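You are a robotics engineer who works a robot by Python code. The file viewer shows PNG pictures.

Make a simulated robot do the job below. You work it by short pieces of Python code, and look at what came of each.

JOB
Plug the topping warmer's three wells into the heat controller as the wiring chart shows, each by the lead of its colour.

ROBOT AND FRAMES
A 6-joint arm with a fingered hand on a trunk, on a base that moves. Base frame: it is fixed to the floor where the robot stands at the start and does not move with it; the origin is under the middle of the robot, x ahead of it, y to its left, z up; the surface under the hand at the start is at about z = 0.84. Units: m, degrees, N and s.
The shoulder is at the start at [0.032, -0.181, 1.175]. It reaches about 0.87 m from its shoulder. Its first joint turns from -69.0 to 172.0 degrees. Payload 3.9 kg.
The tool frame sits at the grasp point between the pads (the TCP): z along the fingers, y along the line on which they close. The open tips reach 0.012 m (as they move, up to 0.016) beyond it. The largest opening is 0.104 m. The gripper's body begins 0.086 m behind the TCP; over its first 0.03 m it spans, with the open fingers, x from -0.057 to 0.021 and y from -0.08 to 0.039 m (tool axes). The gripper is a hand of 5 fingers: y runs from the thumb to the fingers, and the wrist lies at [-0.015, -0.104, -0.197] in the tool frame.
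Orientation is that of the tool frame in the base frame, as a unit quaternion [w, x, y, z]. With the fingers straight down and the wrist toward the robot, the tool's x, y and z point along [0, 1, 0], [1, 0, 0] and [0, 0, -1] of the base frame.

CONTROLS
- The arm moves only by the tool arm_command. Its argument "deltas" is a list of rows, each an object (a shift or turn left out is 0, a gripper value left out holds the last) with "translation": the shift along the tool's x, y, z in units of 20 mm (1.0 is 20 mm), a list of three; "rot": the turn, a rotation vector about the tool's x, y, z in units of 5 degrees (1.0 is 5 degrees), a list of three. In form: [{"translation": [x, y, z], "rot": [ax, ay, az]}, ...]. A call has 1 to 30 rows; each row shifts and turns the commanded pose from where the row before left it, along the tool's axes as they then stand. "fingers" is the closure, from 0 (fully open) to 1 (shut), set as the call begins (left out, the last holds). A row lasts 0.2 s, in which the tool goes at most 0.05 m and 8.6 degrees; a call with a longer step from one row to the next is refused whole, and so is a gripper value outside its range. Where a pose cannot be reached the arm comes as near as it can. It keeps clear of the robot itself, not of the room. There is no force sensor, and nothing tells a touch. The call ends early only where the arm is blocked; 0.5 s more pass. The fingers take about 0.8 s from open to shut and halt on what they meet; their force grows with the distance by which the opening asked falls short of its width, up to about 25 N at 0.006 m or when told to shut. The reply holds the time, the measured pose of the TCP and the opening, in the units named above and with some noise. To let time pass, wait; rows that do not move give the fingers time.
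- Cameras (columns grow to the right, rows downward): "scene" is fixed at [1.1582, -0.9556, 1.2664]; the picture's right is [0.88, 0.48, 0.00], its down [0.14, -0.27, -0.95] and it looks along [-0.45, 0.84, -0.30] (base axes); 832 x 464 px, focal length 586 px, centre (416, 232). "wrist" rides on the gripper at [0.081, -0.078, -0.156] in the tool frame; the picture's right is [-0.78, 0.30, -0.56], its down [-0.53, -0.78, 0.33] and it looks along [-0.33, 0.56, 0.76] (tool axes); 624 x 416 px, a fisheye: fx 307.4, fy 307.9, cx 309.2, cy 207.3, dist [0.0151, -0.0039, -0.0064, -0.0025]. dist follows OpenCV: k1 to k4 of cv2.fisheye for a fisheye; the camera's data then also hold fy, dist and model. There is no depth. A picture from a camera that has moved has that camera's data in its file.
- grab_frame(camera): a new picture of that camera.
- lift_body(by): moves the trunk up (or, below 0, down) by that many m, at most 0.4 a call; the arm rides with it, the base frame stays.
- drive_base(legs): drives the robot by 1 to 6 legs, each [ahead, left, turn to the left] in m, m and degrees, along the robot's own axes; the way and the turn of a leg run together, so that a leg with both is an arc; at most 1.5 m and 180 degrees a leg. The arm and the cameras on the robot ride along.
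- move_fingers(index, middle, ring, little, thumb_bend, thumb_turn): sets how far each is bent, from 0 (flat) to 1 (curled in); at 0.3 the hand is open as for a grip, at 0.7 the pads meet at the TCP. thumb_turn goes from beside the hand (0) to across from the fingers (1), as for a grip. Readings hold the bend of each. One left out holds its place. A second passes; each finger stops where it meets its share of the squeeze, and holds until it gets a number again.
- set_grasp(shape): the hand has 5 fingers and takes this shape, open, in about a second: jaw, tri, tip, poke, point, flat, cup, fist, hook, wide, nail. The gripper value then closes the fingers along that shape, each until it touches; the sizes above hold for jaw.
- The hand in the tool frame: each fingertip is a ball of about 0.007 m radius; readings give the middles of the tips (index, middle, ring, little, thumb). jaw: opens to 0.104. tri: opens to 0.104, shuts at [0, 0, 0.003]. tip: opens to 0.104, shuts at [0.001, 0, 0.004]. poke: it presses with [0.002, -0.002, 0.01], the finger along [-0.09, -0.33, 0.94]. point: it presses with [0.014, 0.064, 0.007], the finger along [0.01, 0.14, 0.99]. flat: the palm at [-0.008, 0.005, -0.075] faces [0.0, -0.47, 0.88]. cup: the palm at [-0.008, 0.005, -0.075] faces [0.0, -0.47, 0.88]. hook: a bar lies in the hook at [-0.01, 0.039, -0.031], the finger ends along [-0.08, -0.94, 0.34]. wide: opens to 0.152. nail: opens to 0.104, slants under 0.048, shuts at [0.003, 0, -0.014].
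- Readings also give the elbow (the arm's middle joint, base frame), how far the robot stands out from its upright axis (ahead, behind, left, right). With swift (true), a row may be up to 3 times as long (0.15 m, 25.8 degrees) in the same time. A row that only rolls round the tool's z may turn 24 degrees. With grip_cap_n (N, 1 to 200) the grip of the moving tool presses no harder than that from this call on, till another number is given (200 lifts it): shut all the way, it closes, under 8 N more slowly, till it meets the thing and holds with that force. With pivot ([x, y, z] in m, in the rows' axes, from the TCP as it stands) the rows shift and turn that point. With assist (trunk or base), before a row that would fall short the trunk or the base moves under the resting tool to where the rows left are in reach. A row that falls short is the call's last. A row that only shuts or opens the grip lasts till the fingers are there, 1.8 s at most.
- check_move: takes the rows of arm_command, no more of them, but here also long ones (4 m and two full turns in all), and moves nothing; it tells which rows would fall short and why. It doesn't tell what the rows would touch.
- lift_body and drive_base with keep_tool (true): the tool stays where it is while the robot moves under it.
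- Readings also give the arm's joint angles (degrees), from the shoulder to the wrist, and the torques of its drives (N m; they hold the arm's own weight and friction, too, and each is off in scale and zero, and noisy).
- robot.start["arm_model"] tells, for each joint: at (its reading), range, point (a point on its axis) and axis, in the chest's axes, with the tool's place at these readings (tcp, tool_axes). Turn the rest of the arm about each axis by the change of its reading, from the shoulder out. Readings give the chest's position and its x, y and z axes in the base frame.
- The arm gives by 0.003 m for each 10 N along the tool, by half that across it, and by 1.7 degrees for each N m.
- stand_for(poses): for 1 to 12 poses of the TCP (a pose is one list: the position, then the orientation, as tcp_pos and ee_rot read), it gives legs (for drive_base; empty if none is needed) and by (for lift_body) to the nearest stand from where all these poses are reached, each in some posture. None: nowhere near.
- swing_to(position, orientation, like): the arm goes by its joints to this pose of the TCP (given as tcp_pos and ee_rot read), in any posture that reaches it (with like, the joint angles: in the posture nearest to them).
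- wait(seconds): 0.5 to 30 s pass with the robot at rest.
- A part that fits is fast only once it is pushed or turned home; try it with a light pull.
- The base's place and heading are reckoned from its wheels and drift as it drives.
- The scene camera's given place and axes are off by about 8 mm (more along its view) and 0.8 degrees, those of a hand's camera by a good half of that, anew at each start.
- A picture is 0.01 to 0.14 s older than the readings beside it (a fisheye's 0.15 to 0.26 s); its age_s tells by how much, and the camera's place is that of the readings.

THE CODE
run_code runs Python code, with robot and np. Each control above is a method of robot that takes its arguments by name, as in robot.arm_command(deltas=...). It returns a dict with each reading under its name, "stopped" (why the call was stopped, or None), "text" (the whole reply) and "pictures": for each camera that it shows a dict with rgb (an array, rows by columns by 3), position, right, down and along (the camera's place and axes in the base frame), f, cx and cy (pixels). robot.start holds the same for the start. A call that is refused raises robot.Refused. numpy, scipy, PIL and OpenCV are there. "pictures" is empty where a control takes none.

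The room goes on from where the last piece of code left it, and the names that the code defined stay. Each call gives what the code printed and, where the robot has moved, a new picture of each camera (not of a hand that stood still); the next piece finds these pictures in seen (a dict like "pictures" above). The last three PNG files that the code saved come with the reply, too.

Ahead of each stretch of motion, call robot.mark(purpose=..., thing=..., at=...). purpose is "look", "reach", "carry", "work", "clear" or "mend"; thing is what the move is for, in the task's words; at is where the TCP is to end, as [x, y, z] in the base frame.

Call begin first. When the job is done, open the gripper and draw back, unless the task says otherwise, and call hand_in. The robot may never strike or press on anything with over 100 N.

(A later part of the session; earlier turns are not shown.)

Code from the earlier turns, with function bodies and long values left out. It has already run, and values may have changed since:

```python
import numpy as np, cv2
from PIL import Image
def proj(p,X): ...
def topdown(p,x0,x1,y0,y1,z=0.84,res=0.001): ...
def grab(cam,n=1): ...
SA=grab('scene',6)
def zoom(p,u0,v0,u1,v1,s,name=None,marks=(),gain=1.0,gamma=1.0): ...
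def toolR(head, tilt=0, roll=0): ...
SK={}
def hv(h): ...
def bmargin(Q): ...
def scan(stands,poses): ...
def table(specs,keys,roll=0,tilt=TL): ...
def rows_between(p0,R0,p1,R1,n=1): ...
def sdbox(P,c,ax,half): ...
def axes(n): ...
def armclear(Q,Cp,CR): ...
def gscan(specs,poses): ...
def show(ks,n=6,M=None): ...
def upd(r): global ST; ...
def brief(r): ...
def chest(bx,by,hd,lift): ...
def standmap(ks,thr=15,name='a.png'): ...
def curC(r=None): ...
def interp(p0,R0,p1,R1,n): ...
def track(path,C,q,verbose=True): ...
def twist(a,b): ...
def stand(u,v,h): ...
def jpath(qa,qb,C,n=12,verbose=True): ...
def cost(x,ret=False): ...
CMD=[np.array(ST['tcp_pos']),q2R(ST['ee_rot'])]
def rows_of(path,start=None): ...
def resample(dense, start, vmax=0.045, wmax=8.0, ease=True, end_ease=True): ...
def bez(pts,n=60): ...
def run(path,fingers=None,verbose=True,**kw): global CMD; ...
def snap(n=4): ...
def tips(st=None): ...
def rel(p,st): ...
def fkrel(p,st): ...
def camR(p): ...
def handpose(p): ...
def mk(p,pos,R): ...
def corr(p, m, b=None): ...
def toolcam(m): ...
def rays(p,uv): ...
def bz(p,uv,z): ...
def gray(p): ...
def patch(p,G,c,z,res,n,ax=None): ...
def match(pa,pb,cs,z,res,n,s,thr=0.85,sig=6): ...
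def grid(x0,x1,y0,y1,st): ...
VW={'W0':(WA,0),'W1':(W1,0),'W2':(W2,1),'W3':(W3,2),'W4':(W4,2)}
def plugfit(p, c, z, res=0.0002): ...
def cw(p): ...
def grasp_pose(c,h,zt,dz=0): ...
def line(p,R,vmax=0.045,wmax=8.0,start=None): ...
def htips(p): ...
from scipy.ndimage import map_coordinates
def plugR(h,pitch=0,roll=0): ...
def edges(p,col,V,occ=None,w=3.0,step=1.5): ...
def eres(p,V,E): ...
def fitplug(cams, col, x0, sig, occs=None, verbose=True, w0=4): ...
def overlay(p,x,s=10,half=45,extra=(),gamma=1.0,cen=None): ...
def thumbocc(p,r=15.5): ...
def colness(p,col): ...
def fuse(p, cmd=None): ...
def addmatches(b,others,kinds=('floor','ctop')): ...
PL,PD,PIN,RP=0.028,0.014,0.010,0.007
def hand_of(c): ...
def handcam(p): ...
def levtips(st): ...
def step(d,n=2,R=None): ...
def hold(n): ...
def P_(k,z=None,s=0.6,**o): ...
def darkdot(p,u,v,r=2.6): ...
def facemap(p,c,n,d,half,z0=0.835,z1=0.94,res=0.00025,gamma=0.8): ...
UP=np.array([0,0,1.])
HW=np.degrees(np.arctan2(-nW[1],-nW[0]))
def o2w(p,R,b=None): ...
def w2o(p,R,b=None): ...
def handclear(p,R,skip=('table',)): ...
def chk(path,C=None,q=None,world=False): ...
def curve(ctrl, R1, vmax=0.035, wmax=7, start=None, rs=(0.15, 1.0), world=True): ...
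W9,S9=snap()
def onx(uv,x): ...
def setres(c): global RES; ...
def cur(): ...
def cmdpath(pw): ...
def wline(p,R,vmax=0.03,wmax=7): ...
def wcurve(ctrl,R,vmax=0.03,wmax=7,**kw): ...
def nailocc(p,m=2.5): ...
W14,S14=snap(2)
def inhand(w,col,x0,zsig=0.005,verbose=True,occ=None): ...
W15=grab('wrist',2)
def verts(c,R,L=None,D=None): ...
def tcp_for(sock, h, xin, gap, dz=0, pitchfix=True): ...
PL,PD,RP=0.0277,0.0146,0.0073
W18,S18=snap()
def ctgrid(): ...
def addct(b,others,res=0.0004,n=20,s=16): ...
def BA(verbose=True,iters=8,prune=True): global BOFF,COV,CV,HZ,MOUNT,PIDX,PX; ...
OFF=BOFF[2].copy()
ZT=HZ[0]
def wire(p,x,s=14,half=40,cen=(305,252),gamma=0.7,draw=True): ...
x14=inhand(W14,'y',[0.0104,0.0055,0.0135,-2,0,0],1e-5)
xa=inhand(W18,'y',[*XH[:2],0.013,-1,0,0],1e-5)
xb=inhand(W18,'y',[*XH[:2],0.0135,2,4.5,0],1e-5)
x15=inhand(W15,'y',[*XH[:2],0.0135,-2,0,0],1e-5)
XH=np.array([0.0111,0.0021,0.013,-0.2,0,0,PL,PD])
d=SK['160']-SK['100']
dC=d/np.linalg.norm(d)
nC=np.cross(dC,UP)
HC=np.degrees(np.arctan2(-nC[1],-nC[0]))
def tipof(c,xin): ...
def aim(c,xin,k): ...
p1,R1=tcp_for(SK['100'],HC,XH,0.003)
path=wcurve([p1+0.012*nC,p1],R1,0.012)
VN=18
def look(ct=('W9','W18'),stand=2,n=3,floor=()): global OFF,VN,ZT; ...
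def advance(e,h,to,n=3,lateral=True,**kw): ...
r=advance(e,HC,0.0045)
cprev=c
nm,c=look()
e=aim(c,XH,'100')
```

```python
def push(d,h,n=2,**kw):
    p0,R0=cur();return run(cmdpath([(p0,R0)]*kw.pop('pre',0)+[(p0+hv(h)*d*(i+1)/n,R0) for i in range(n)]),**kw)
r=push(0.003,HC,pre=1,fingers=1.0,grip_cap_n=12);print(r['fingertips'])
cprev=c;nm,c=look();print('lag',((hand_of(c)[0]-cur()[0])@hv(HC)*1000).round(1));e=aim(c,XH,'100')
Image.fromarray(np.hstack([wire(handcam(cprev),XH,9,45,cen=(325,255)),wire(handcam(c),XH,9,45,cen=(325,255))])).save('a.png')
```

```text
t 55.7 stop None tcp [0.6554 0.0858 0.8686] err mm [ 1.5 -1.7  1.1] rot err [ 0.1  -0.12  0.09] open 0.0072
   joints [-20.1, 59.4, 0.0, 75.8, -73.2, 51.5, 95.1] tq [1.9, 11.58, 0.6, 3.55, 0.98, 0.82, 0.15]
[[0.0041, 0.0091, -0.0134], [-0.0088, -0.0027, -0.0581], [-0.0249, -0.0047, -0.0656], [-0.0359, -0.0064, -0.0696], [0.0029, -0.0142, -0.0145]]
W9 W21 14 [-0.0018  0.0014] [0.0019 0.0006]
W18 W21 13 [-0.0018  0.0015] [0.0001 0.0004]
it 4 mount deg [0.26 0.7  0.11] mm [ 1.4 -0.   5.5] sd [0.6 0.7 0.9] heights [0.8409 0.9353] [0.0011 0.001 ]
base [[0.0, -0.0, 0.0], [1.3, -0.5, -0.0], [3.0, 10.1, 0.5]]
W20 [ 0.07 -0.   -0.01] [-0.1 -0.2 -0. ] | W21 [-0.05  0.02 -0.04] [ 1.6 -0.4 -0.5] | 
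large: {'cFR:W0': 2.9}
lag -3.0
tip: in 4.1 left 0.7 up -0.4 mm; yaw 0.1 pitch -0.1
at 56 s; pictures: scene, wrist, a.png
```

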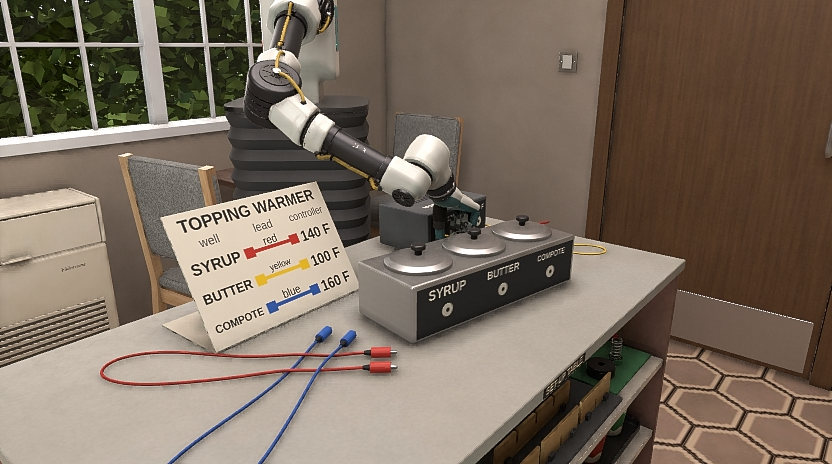

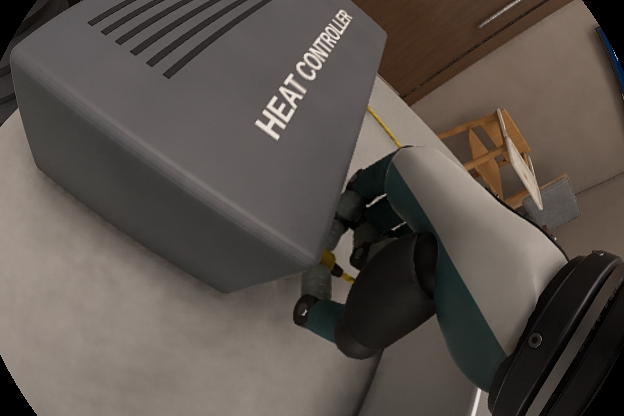

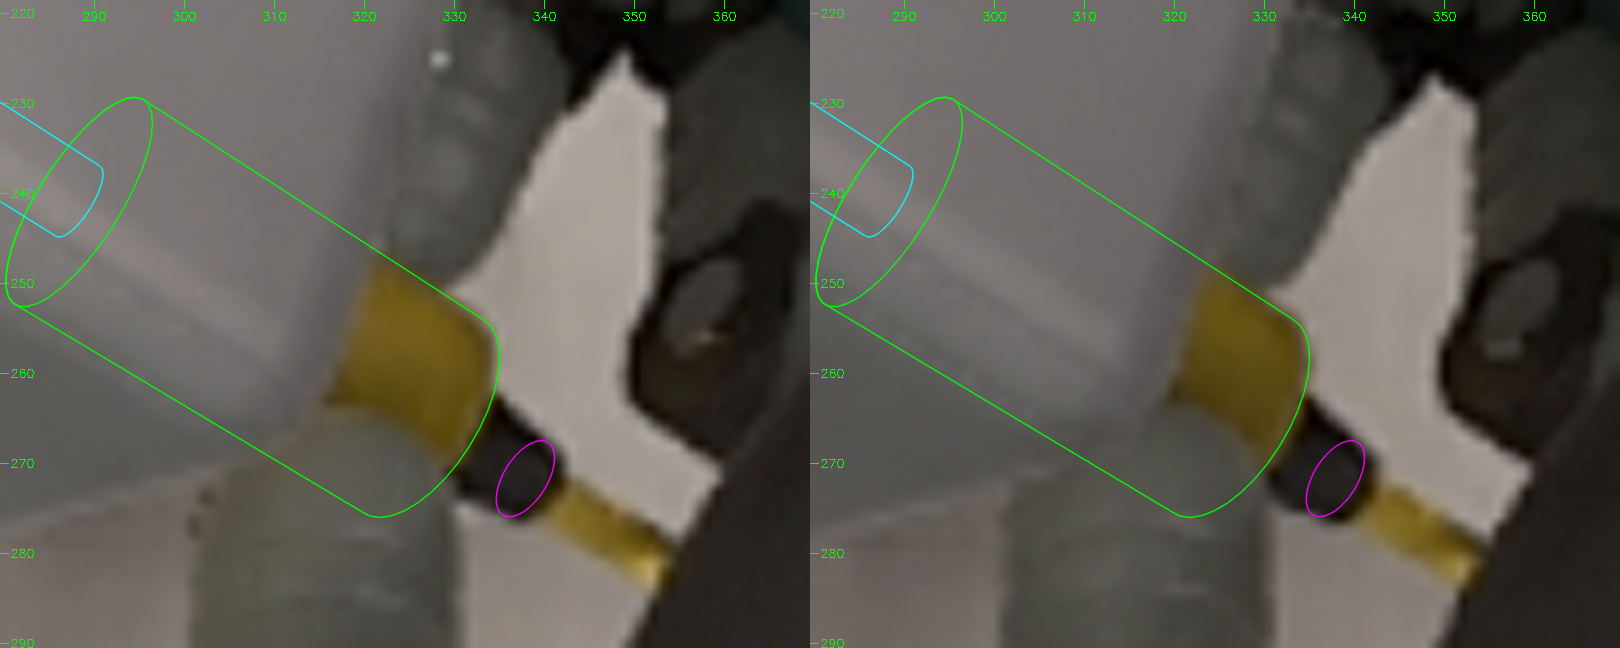

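```python
c0=(SK['100']+SK['160'])/2
def sil(c,a_rng,z=0.932,span=0.015):
    G=gray(c);out=[]
    for a in a_rng:
        t=np.arange(-span,span,0.0001);P=c0*[1,1,0]+a*dC+UP*z+t[:,None]*nC;uv=proj(c,P)
        pr=map_coordinates(G,[uv[:,1],uv[:,0]],order=3);g=np.gradient(cv2.GaussianBlur(pr[None].astype(np.float32),(0,0),3)[0]);out.append(t[g.argmax()])
    cp=c['position']-c0*[1,1,0];print('edge at n=%.4f (sd %.4f) on z=%.3f; cam n=%.3f z=%.3f; ray from vertical %.0f deg'%(np.median(out),np.std(out),z,cp@nC,cp[2],np.degrees(np.arctan2(np.median(out)-cp@nC,cp[2]-z))))
for k in('W0','W1','W2','W18','W19','W21'): print(k,end=' ');sil(CV[k],np.arange(-0.03,0.03,0.01) if k not in('W19','W21') else np.arange(0.0,0.05,0.01))
Image.fromarray(np.vstack([facemap(CV[k],c0+o*nC,nC,dC,0.13,res=0.0002)[:,:] for k,o in(('W9',-0.0005),('S',-0.0005),('W9',-0.003))])).save('a.png')
zoom(W9,80,190,170,270,12,'b.png',gamma=0.6)
```

```text
W0 edge at n=-0.0015 (sd 0.0002) on z=0.932; cam n=-0.184 z=1.129; ray from vertical 43 deg
W1 edge at n=-0.0017 (sd 0.0002) on z=0.932; cam n=-0.191 z=1.315; ray from vertical 26 deg
W2 edge at n=-0.0018 (sd 0.0001) on z=0.932; cam n=-0.182 z=1.316; ray from vertical 25 deg
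W18 edge at n=-0.0017 (sd 0.0048) on z=0.932; cam n=-0.025 z=1.040; ray from vertical 12 deg
W19 edge at n=-0.0016 (sd 0.0005) on z=0.932; cam n=-0.045 z=1.017; ray from vertical 27 deg
W21 edge at n=-0.0016 (sd 0.0062) on z=0.932; cam n=-0.052 z=1.017; ray from vertical 30 deg
at 56 s; pictures: a.png, b.png
```

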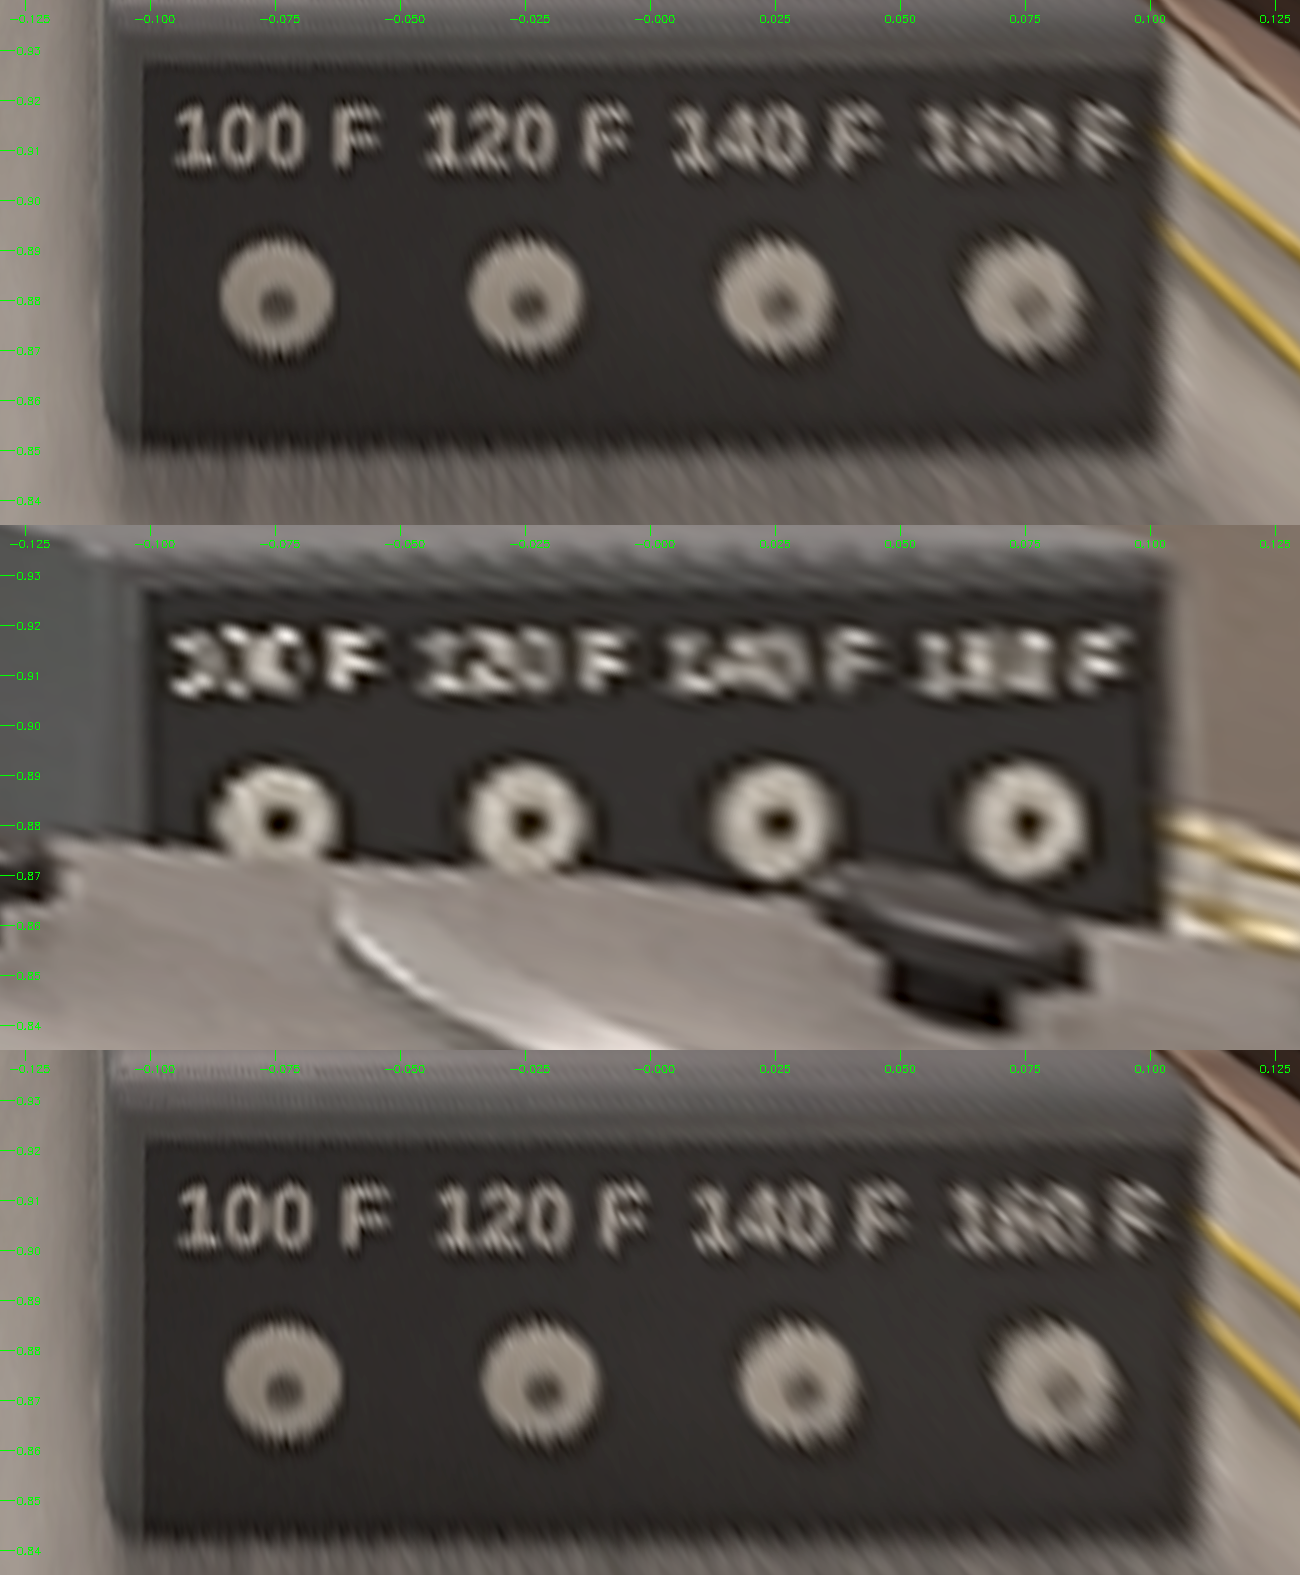

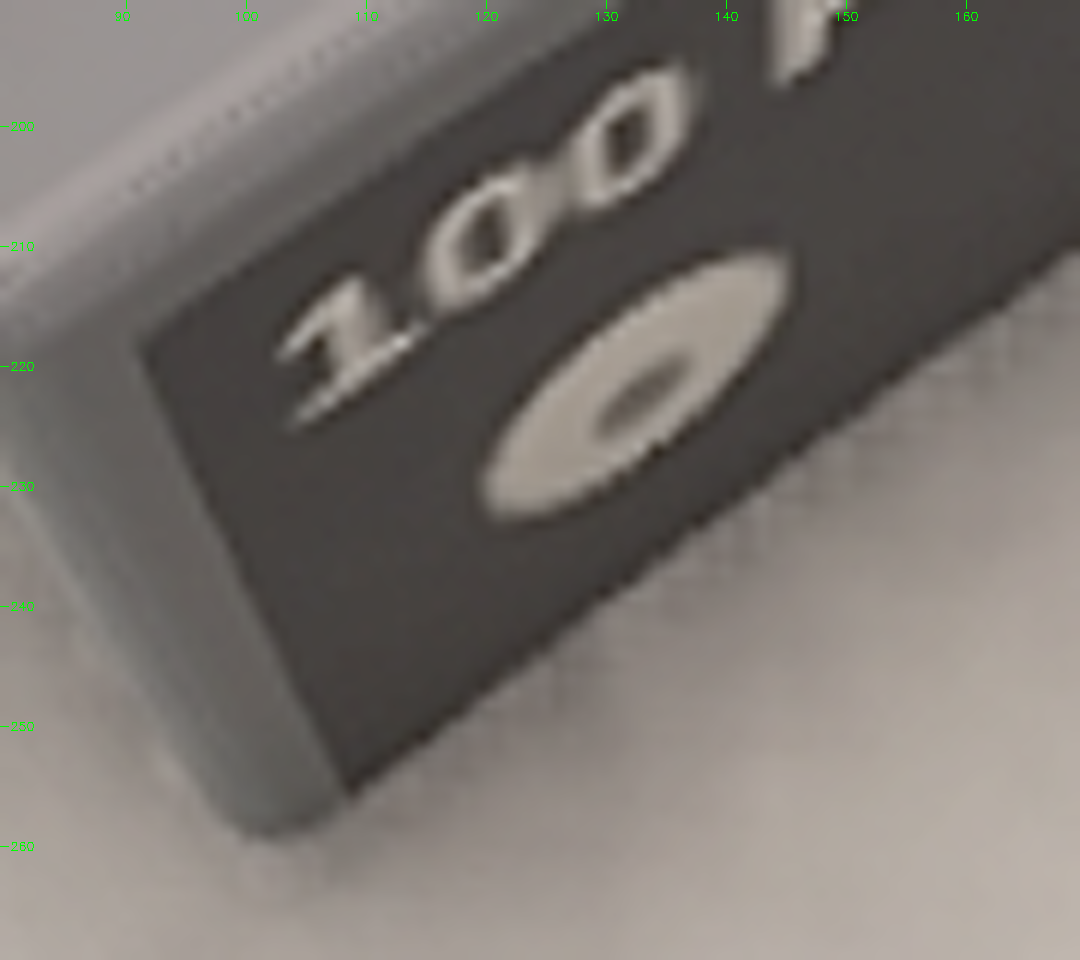

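```python
def push2(e,h,d,n=2,pre=1,**kw):
    a=hv(h);lat=-(e-(e@a)*a);p0,R0=cur()
    return run(cmdpath([(p0+lat,R0)]*pre+[(p0+lat+a*d*(i+1)/n,R0) for i in range(n)]),**kw)
def status(k,half=45):
    global c,cprev,e,nm
    cprev=c;nm,c=look();h=HC if k[0]=='1' else HW;print('lag',((hand_of(c)[0]-cur()[0])@hv(h)*1000).round(1));e=aim(c,XH,k)
    Image.fromarray(np.hstack([wire(handcam(cprev),XH,9,half,cen=(325,255)),wire(handcam(c),XH,9,half,cen=(325,255))])).save('a.png')
r=push2(e,HC,0.003,fingers=1.0,grip_cap_n=18);print(r['fingertips']);status('100')
```

```text
t 56.5 stop None tcp [0.6537 0.0886 0.8695] err mm [ 2.6 -0.1  1.5] rot err [-0.02 -0.23 -0.03] open 0.0069
   joints [-21.1, 59.9, 0.0, 76.9, -72.6, 50.5, 95.7] tq [0.73, 11.65, 0.69, 3.5, 0.71, 1.59, 0.21]
[[0.005, 0.0096, -0.0132], [-0.0096, -0.0025, -0.0595], [-0.0249, -0.0047, -0.0656], [-0.0359, -0.0064, -0.0696], [0.002, -0.0137, -0.0152]]
W9 W22 16 [-0.0012  0.0016] [0.0018 0.0005]
W18 W22 14 [-0.0012  0.0016] [0.     0.0002]
it 4 mount deg [0.25 0.71 0.13] mm [1.4 0.  5.6] sd [0.6 0.7 0.9] heights [0.8409 0.9353] [0.0011 0.001 ]
base [[0.0, -0.0, 0.0], [1.3, -0.5, -0.0], [3.3, 9.9, 0.5]]
W21 [-0.03  0.01 -0.03] [ 1.5 -0.2 -0.5] | W22 [0.05 0.   0.  ] [ 1.2 -0.6 -0.5] | 
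large: {'cFR:W0': 2.9}
lag -3.1
tip: in 6.7 left -0.4 up 0.9 mm; yaw -0.1 pitch -0.2
at 57 s; pictures: scene, wrist, a.png
```

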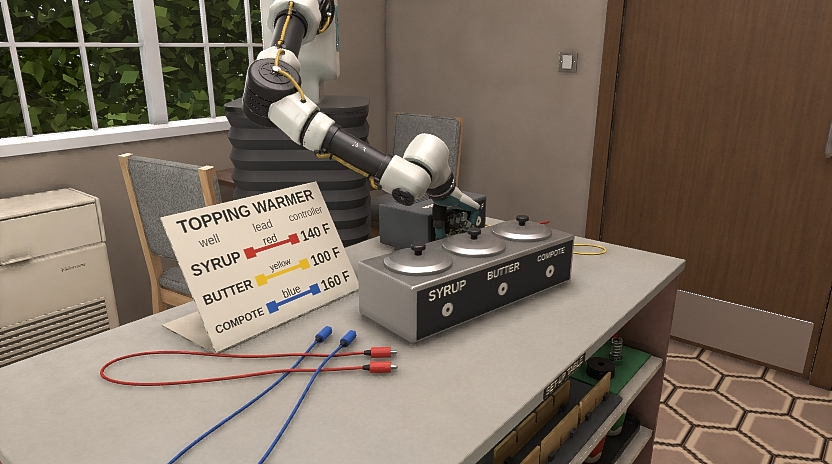

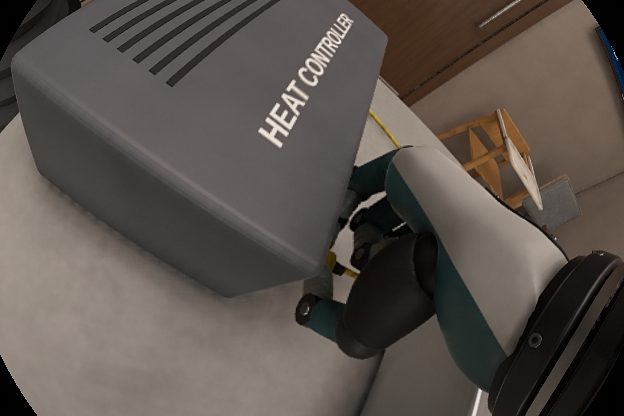

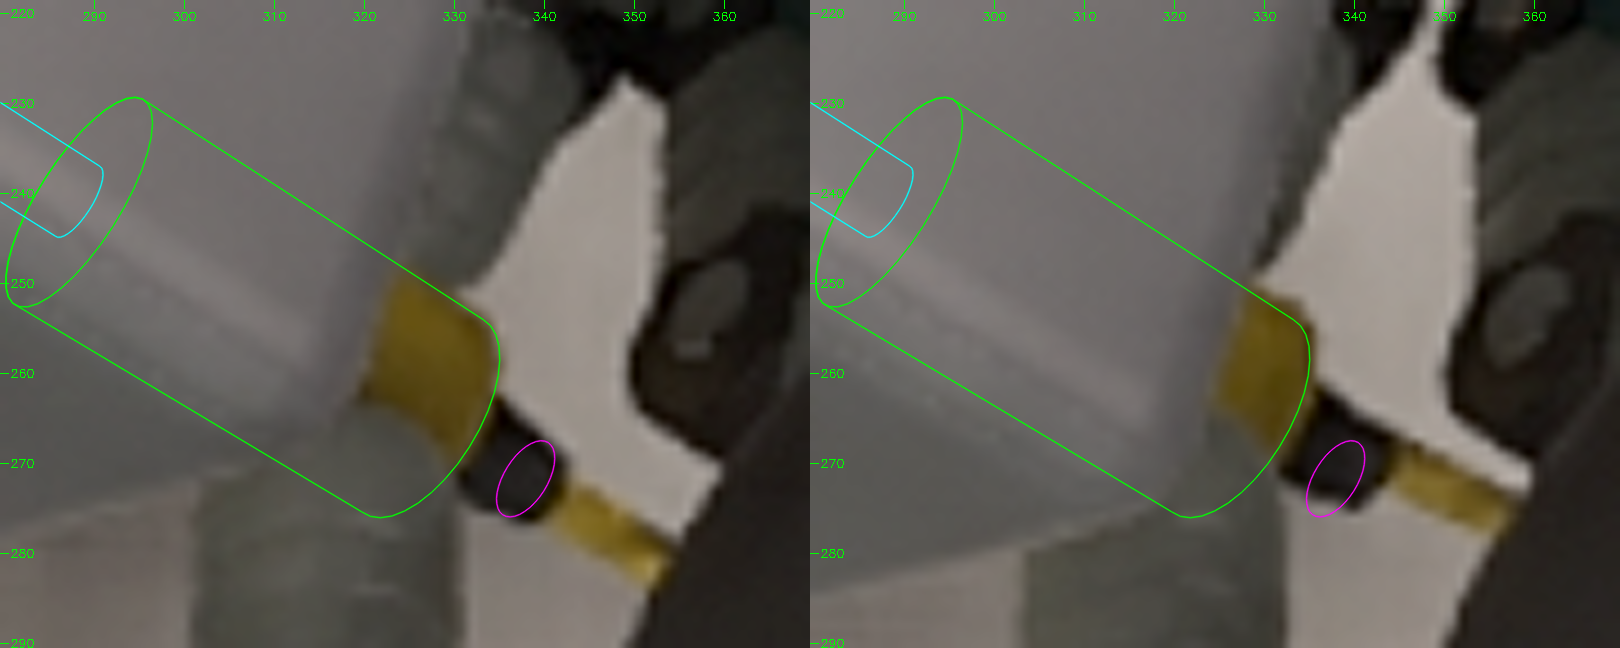

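```python
r=push2(e*0.7,HC,0.0045,n=3,pre=0);print(r['fingertips']);status('100')
s=grab('scene',3);print('ctrl shift px',cv2.phaseCorrelate(gray(s)[196:244,376:400],gray(SA)[196:244,376:400])[0])
```

```text
t 57.4 stop None tcp [0.6519 0.0869 0.8685] err mm [ 5.3 -2.4  1.2] rot err [-0.02 -0.23 -0.15] open 0.0063
   joints [-21.9, 60.1, 0.0, 77.4, -72.4, 49.9, 95.7] tq [-0.85, 9.94, 0.58, 4.37, 0.79, 2.19, 0.31]
[[0.0032, 0.0095, -0.0133], [-0.0096, -0.0025, -0.0595], [-0.0249, -0.0047, -0.0656], [-0.0359, -0.0064, -0.0696], [0.001, -0.0132, -0.0147]]
W9 W23 16 [-0.0019 -0.0002] [0.0018 0.0005]
W18 W23 14 [-0.0019 -0.0001] [0.     0.0003]
it 4 mount deg [0.24 0.72 0.15] mm [1.4 0.1 5.6] sd [0.6 0.7 0.9] heights [0.8409 0.9354] [0.0011 0.001 ]
base [[0.0, -0.0, 0.0], [1.4, -0.5, -0.0], [3.6, 9.9, 0.5]]
W22 [0.06 0.   0.01] [ 1.  -0.7 -0.5] | W23 [-0.02 -0.02 -0.07] [ 1.8  0.8 -0.4] | 
large: {'cFR:W0': 2.9}
lag -5.3
tip: in 8.8 left -1.0 up -0.2 mm; yaw -0.2 pitch -0.3
ctrl shift px (-0.014967355724687437, 0.11076942319594352)
at 57 s; pictures: scene, wrist, a.png
```

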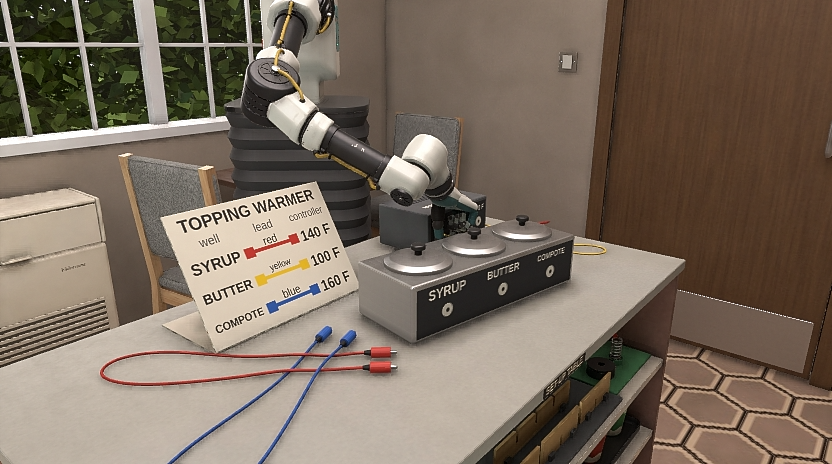

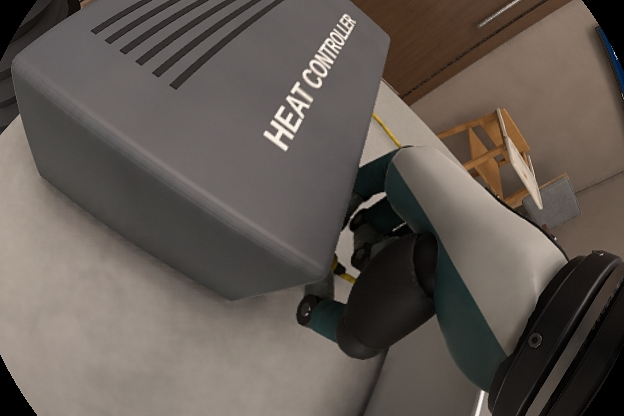

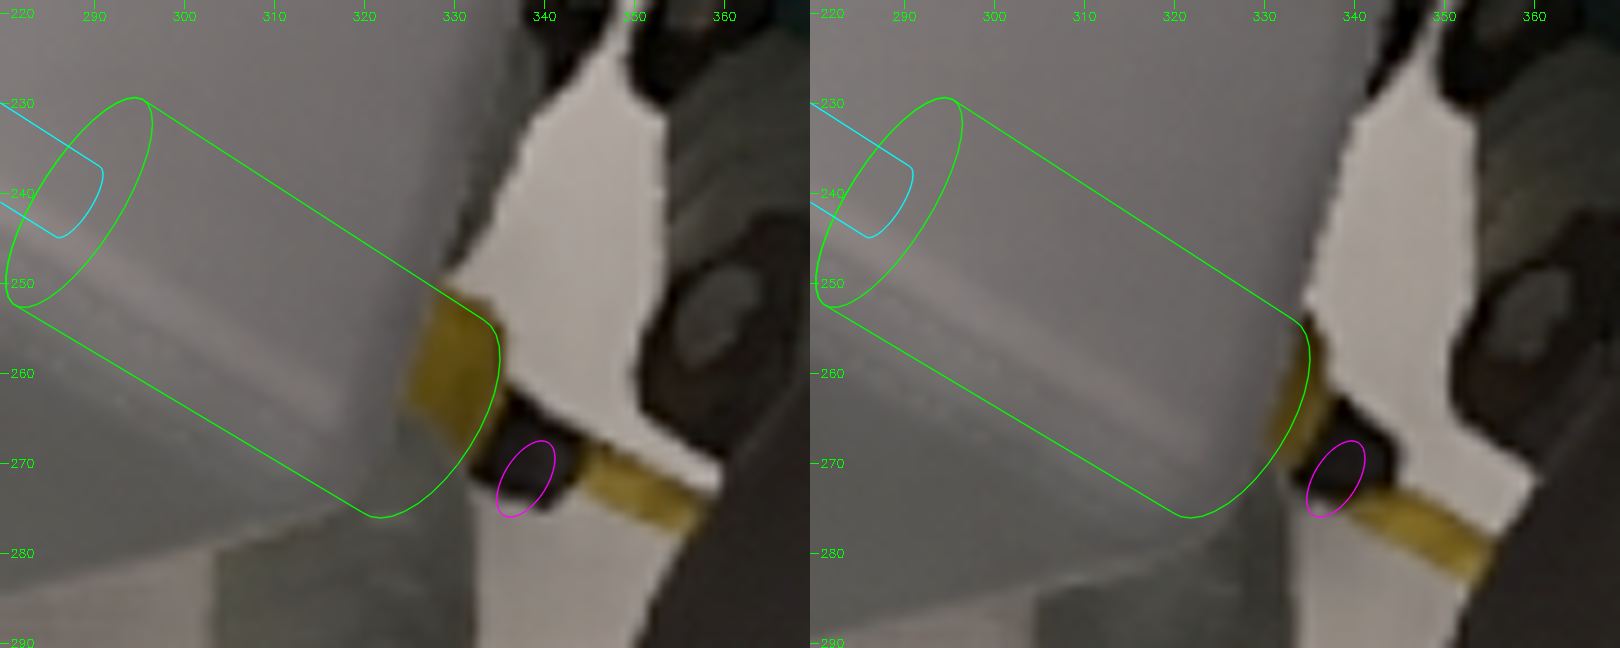

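```python
r=push2(e*0.5,HC,0.0035,n=3,pre=1,fingers=1.0,grip_cap_n=25);print(r['fingertips']);status('100')
s=grab('scene',3);print('ctrl shift px',cv2.phaseCorrelate(gray(s)[196:244,376:400],gray(SA)[196:244,376:400])[0])
```

```text
t 58.4 stop None tcp [0.6483 0.0871 0.8686] err mm [ 5.2 -2.4  1.2] rot err [-0.02 -0.23 -0.03] open 0.0068
   joints [-23.1, 60.8, 0.0, 78.4, -71.6, 48.9, 95.6] tq [-0.32, 10.16, 0.24, 4.51, 1.12, 2.23, 0.48]
[[0.0042, 0.0097, -0.0131], [-0.0096, -0.0025, -0.0595], [-0.0249, -0.0047, -0.0656], [-0.0359, -0.0064, -0.0696], [0.0017, -0.0131, -0.0161]]
W9 W24 17 [-0.0008  0.0007] [0.0001 0.0003]
W18 W24 14 [-0.0008  0.0008] [0.     0.0002]
it 4 mount deg [0.24 0.72 0.16] mm [1.4 0.1 5.7] sd [0.6 0.7 0.9] heights [0.8409 0.9354] [0.0011 0.0009]
base [[0.0, -0.0, 0.0], [1.4, -0.5, -0.0], [3.7, 9.9, 0.5]]
W23 [-0.01 -0.03 -0.07] [ 1.7  0.8 -0.4] | W24 [ 0.01  0.08 -0.02] [ 0.7  0.  -0.5] | 
large: {'cFR:W0': 2.9}
lag -4.6
tip: in 12.9 left 0.7 up -0.3 mm; yaw -0.1 pitch -0.2
ctrl shift px (-0.15251707562301142, 0.05438493421285884)
at 58 s; pictures: scene, wrist, a.png
```

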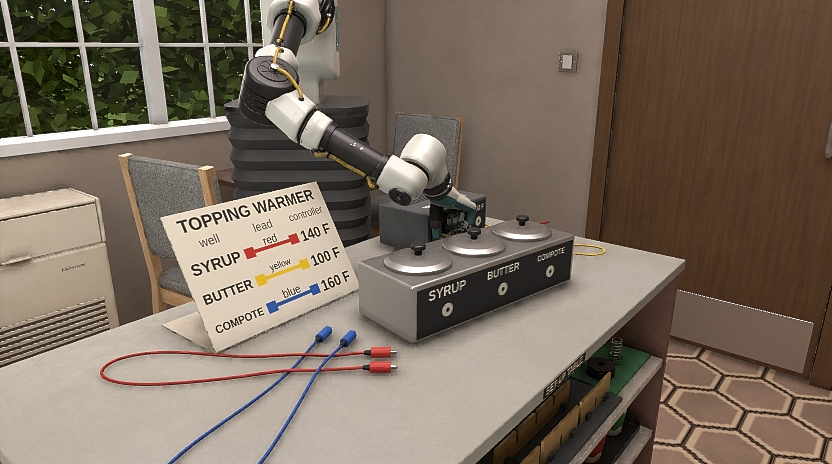

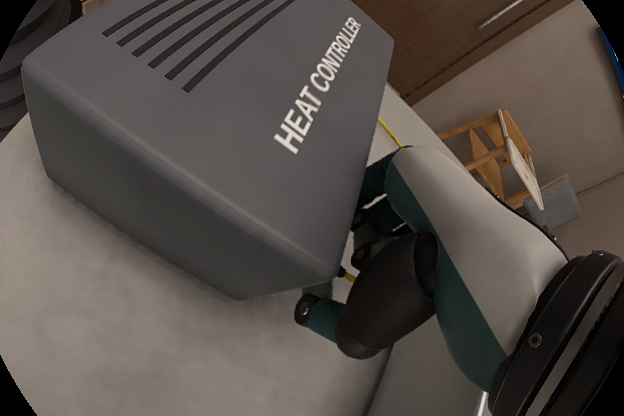

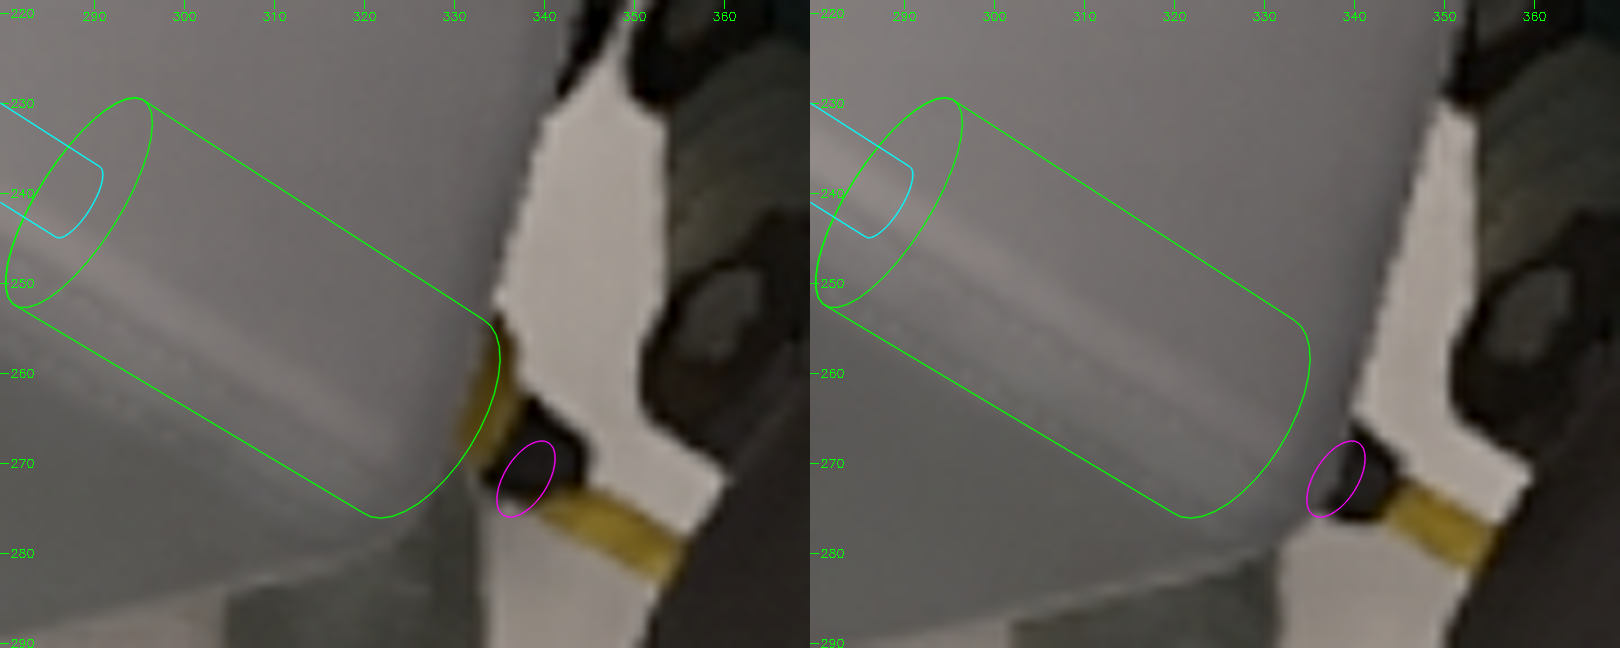

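```python
robot.mark(purpose='work',thing='light pull on the yellow plug in 100 F',at=(CMD[0]+0.007*nC).tolist())
r=push(-0.0075,HC,n=3,fingers=1.0,grip_cap_n=10);print(r['fingertips']);status('100')
```

```text
t 59.4 stop None tcp [0.6497 0.0872 0.8695] err mm [-0.8 -0.9  2.1] rot err [ 0.09 -0.24  0.09] open 0.0068
   joints [-21.6, 60.0, 0.0, 77.0, -72.3, 50.4, 95.1] tq [3.0, 12.85, 0.59, 2.8, 1.07, 0.08, 0.18]
[[0.0033, 0.0101, -0.0121], [-0.0096, -0.0025, -0.0595], [-0.0249, -0.0047, -0.0656], [-0.0359, -0.0064, -0.0696], [0.004, -0.0152, -0.0146]]
W9 W25 15 [0.0017 0.0007] [0.0001 0.0003]
W18 W25 14 [0.0017 0.0007] [0.0001 0.0003]
it 4 mount deg [0.25 0.7  0.15] mm [1.3 0.1 5.6] sd [0.6 0.6 0.9] heights [0.8409 0.9355] [0.0011 0.0009]
base [[0.0, -0.0, 0.0], [1.4, -0.6, -0.0], [3.5, 10.0, 0.5]]
W24 [ 0.02  0.08 -0.02] [ 0.9 -0.  -0.4] | W25 [-0.02  0.04  0.03] [-1.3  0.2 -0.5] | 
large: {'cFR:W0': 2.9}
lag 1.4
tip: in 11.6 left 0.8 up -0.2 mm; yaw 0.1 pitch -0.1
at 59 s; pictures: scene, wrist, a.png
```

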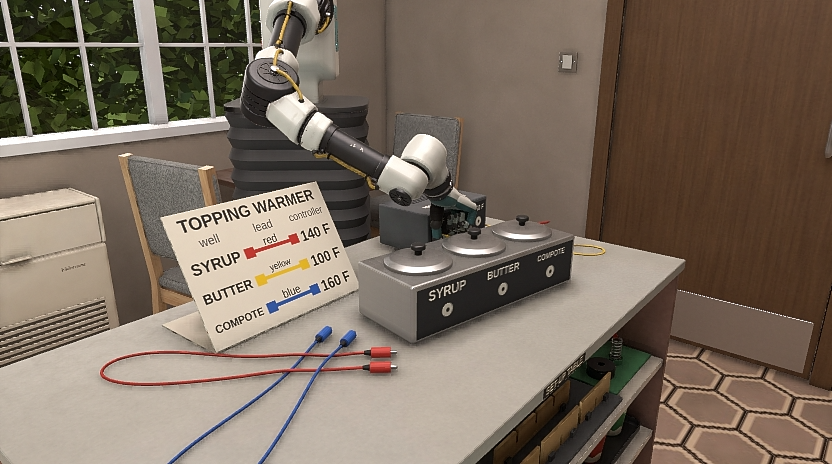

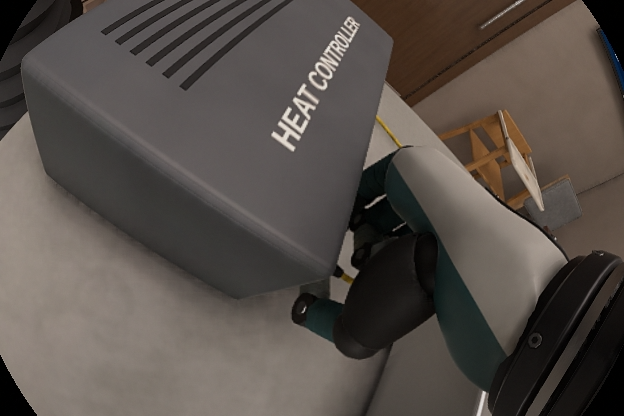

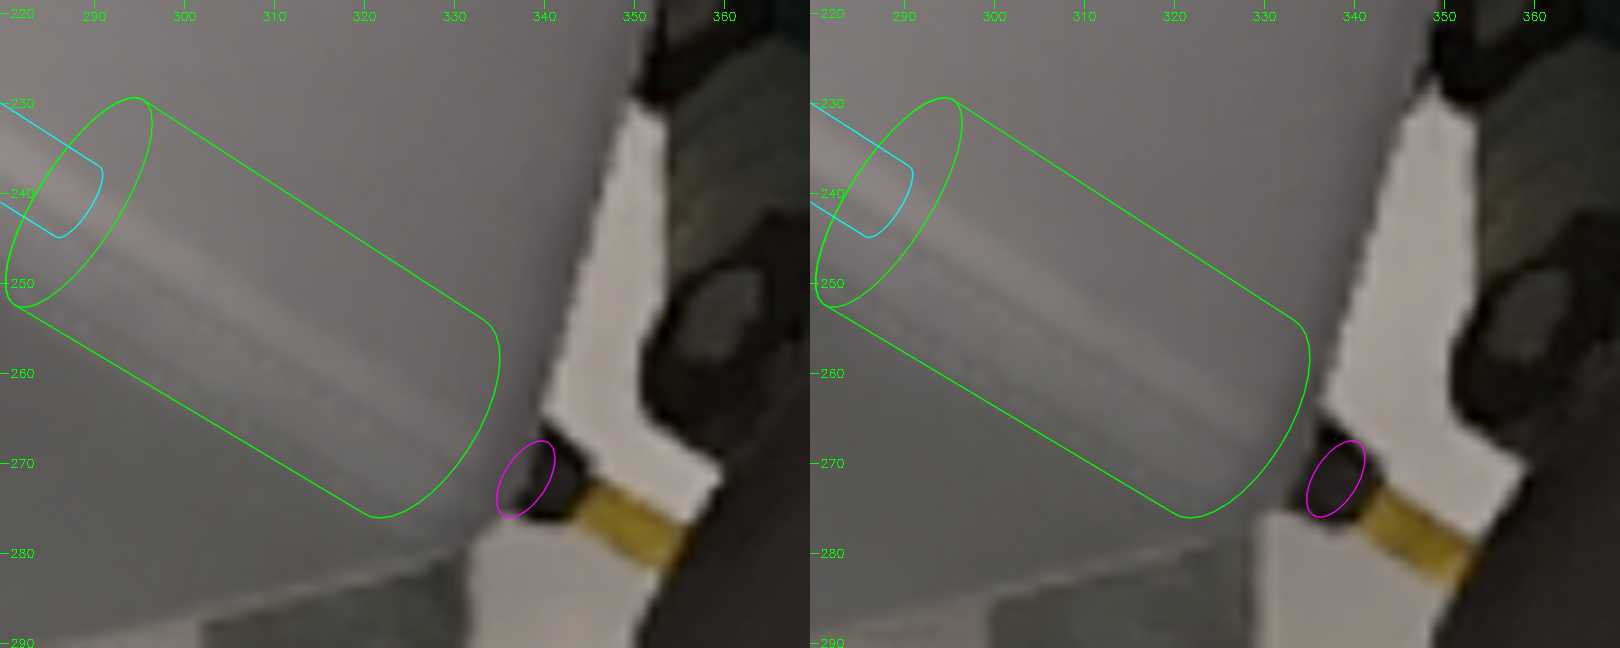

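```python
r=push(-0.0025,HC,n=2);print(r['fingertips']);status('100')
```

```text
t 60.1 stop None tcp [0.6498 0.086  0.8682] err mm [-3.1 -1.6  0.8] rot err [ 0.09 -0.24  0.32] open 0.0068
   joints [-21.1, 59.7, 0.0, 76.5, -72.6, 50.9, 95.0] tq [5.86, 13.36, 0.6, 1.35, 1.07, -0.66, -0.04]
[[0.0045, 0.0092, -0.0128], [-0.0096, -0.0025, -0.0595], [-0.0249, -0.0047, -0.0656], [-0.0359, -0.0064, -0.0696], [0.0049, -0.0137, -0.0154]]
W9 W26 14 [ 0.0016 -0.0002] [0.     0.0001]
W18 W26 14 [ 0.0016 -0.0001] [0.     0.0001]
it 4 mount deg [0.26 0.7  0.14] mm [1.3 0.1 5.6] sd [0.6 0.6 0.9] heights [0.841  0.9355] [0.0011 0.0009]
base [[0.0, -0.0, 0.0], [1.3, -0.6, -0.0], [3.2, 10.1, 0.5]]
W25 [-0.02  0.04  0.04] [-1.1  0.1 -0.5] | W26 [-0.01 -0.01 -0.06] [-1.4  0.4 -0.2] | 
large: {'cFR:W0': 2.9}
lag 2.9
tip: in 10.7 left 1.0 up -0.3 mm; yaw 0.2 pitch -0.2
at 60 s; pictures: scene, wrist, a.png
```

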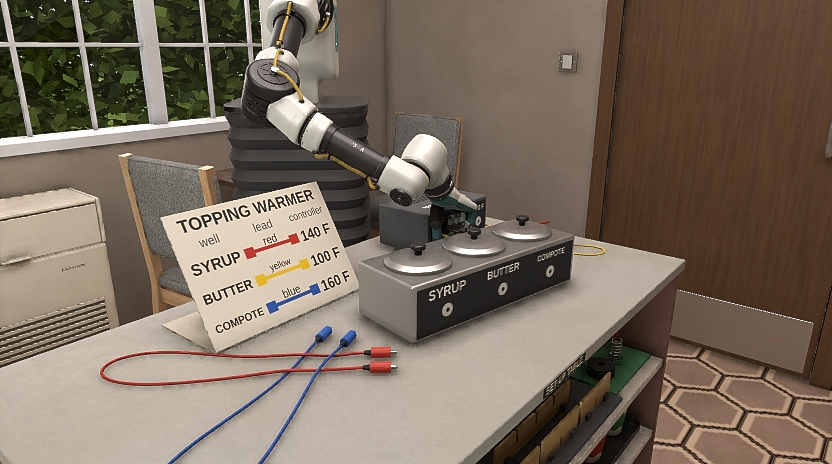

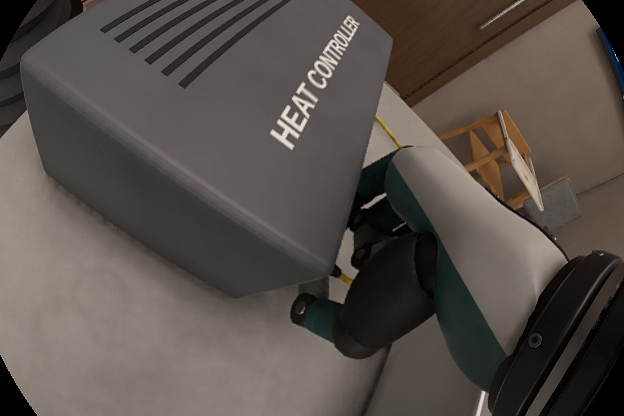

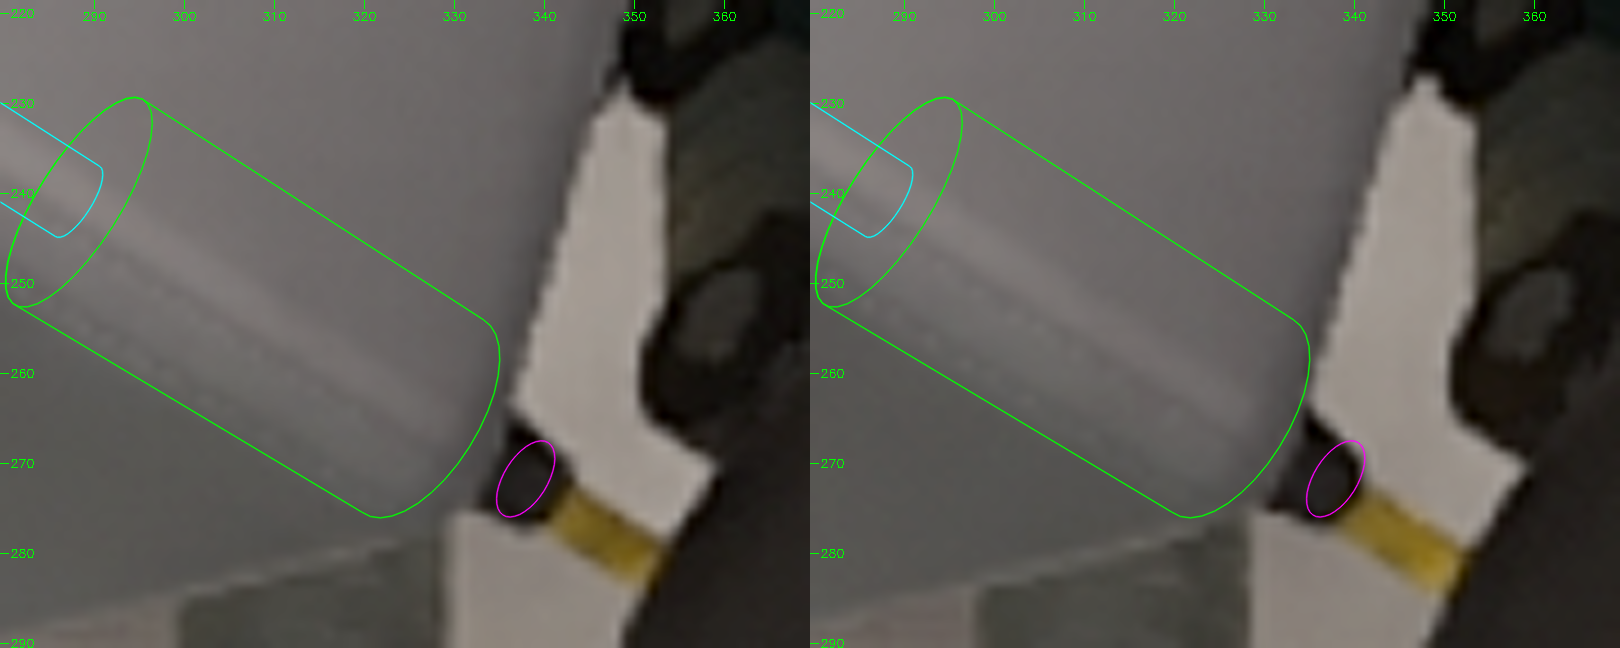

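```python
RES=np.array([-0.0003,0.0004,0.0003])
robot.mark(purpose='clear',thing='yellow plug in 100 F',at=[0.63,0.36,0.97])
p0,R0=cur();r=run(cmdpath([(p0-0.002*nC,R0)]*2),fingers=0.72);print(r['fingertips'])
p0,R0=cur();pB3=np.array([0.615,0.365,0.975])
path=wcurve([p0+0.012*nC+UP*0.06,p0+0.04*nC+UP*0.14,pB3+0.05*nC+UP*0.01-0.06*dC,pB3],toolR(172,0),0.04);chk(path)
robot.mark(purpose='reach',thing='yellow lead, second plug',at=[0.595,0.35,0.85])
r=run(path,fingers=0.72)
nm,c=look(ct=None,floor=('W10','W4'));setres(c);S27=grab('scene',5)
Image.fromarray(topdown(c,0.5,1.05,0.05,0.5,0.848,0.0006)).save('td.png')
zoom(S27,415,200,515,255,14,'b.png',gamma=0.8)
```

```text
t 60.9 stop None tcp [0.65   0.0863 0.868 ] err mm [-1.  -1.7  0.6] rot err [ 0.08 -0.35  0.09] open 0.0259
   joints [-21.4, 59.8, 0.0, 76.8, -72.4, 50.4, 95.0] tq [4.49, 12.82, 0.82, 2.59, 1.0, 0.01, 0.13]
[[0.0032, 0.0203, -0.0135], [-0.0088, -0.0037, -0.0564], [-0.0249, -0.0052, -0.063], [-0.0364, -0.0066, -0.069], [0.0036, -0.0231, -0.014]]
n 11 margin 32 arm 0.057 ik 0.0000 hand 0.013 ctrl #9 at row 0 end [  11.   28.  101. -126.   83.  138.]
t 63.5 stop None tcp [0.6148 0.3551 0.9772] err mm [-0.3 -0.2  2.5] rot err [-0.36 -0.2   0.11] open 0.0298
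   joints [10.6, 28.4, 0.0, 102.3, -125.6, 83.5, 139.4] tq [10.37, 6.38, 0.54, 4.92, 1.34, -0.55, 0.04]
W10 W27 floor 84 [0.0004 0.0041] [0.0003 0.0018]
W4 W27 floor 73 [0.0005 0.0039] [0.0004 0.0004]
it 4 mount deg [0.26 0.69 0.13] mm [1.3 0.1 5.6] sd [0.6 0.6 0.9] heights [0.8409 0.9355] [0.0011 0.0009]
base [[0.0, -0.0, 0.0], [1.3, -0.5, -0.0], [3.2, 10.0, 0.5]]
W26 [-0.01 -0.01 -0.06] [-1.4  0.4 -0.2] | W27 [-0.03  0.02  0.  ] [ 0.1 -3.3  0.4] | 
large: {'cFR:W0': 2.9}
RES [-1.  -2.6  2.2] rot [-0.28 -0.15  0.07]
at 64 s; pictures: scene, wrist, td.png, b.png
```

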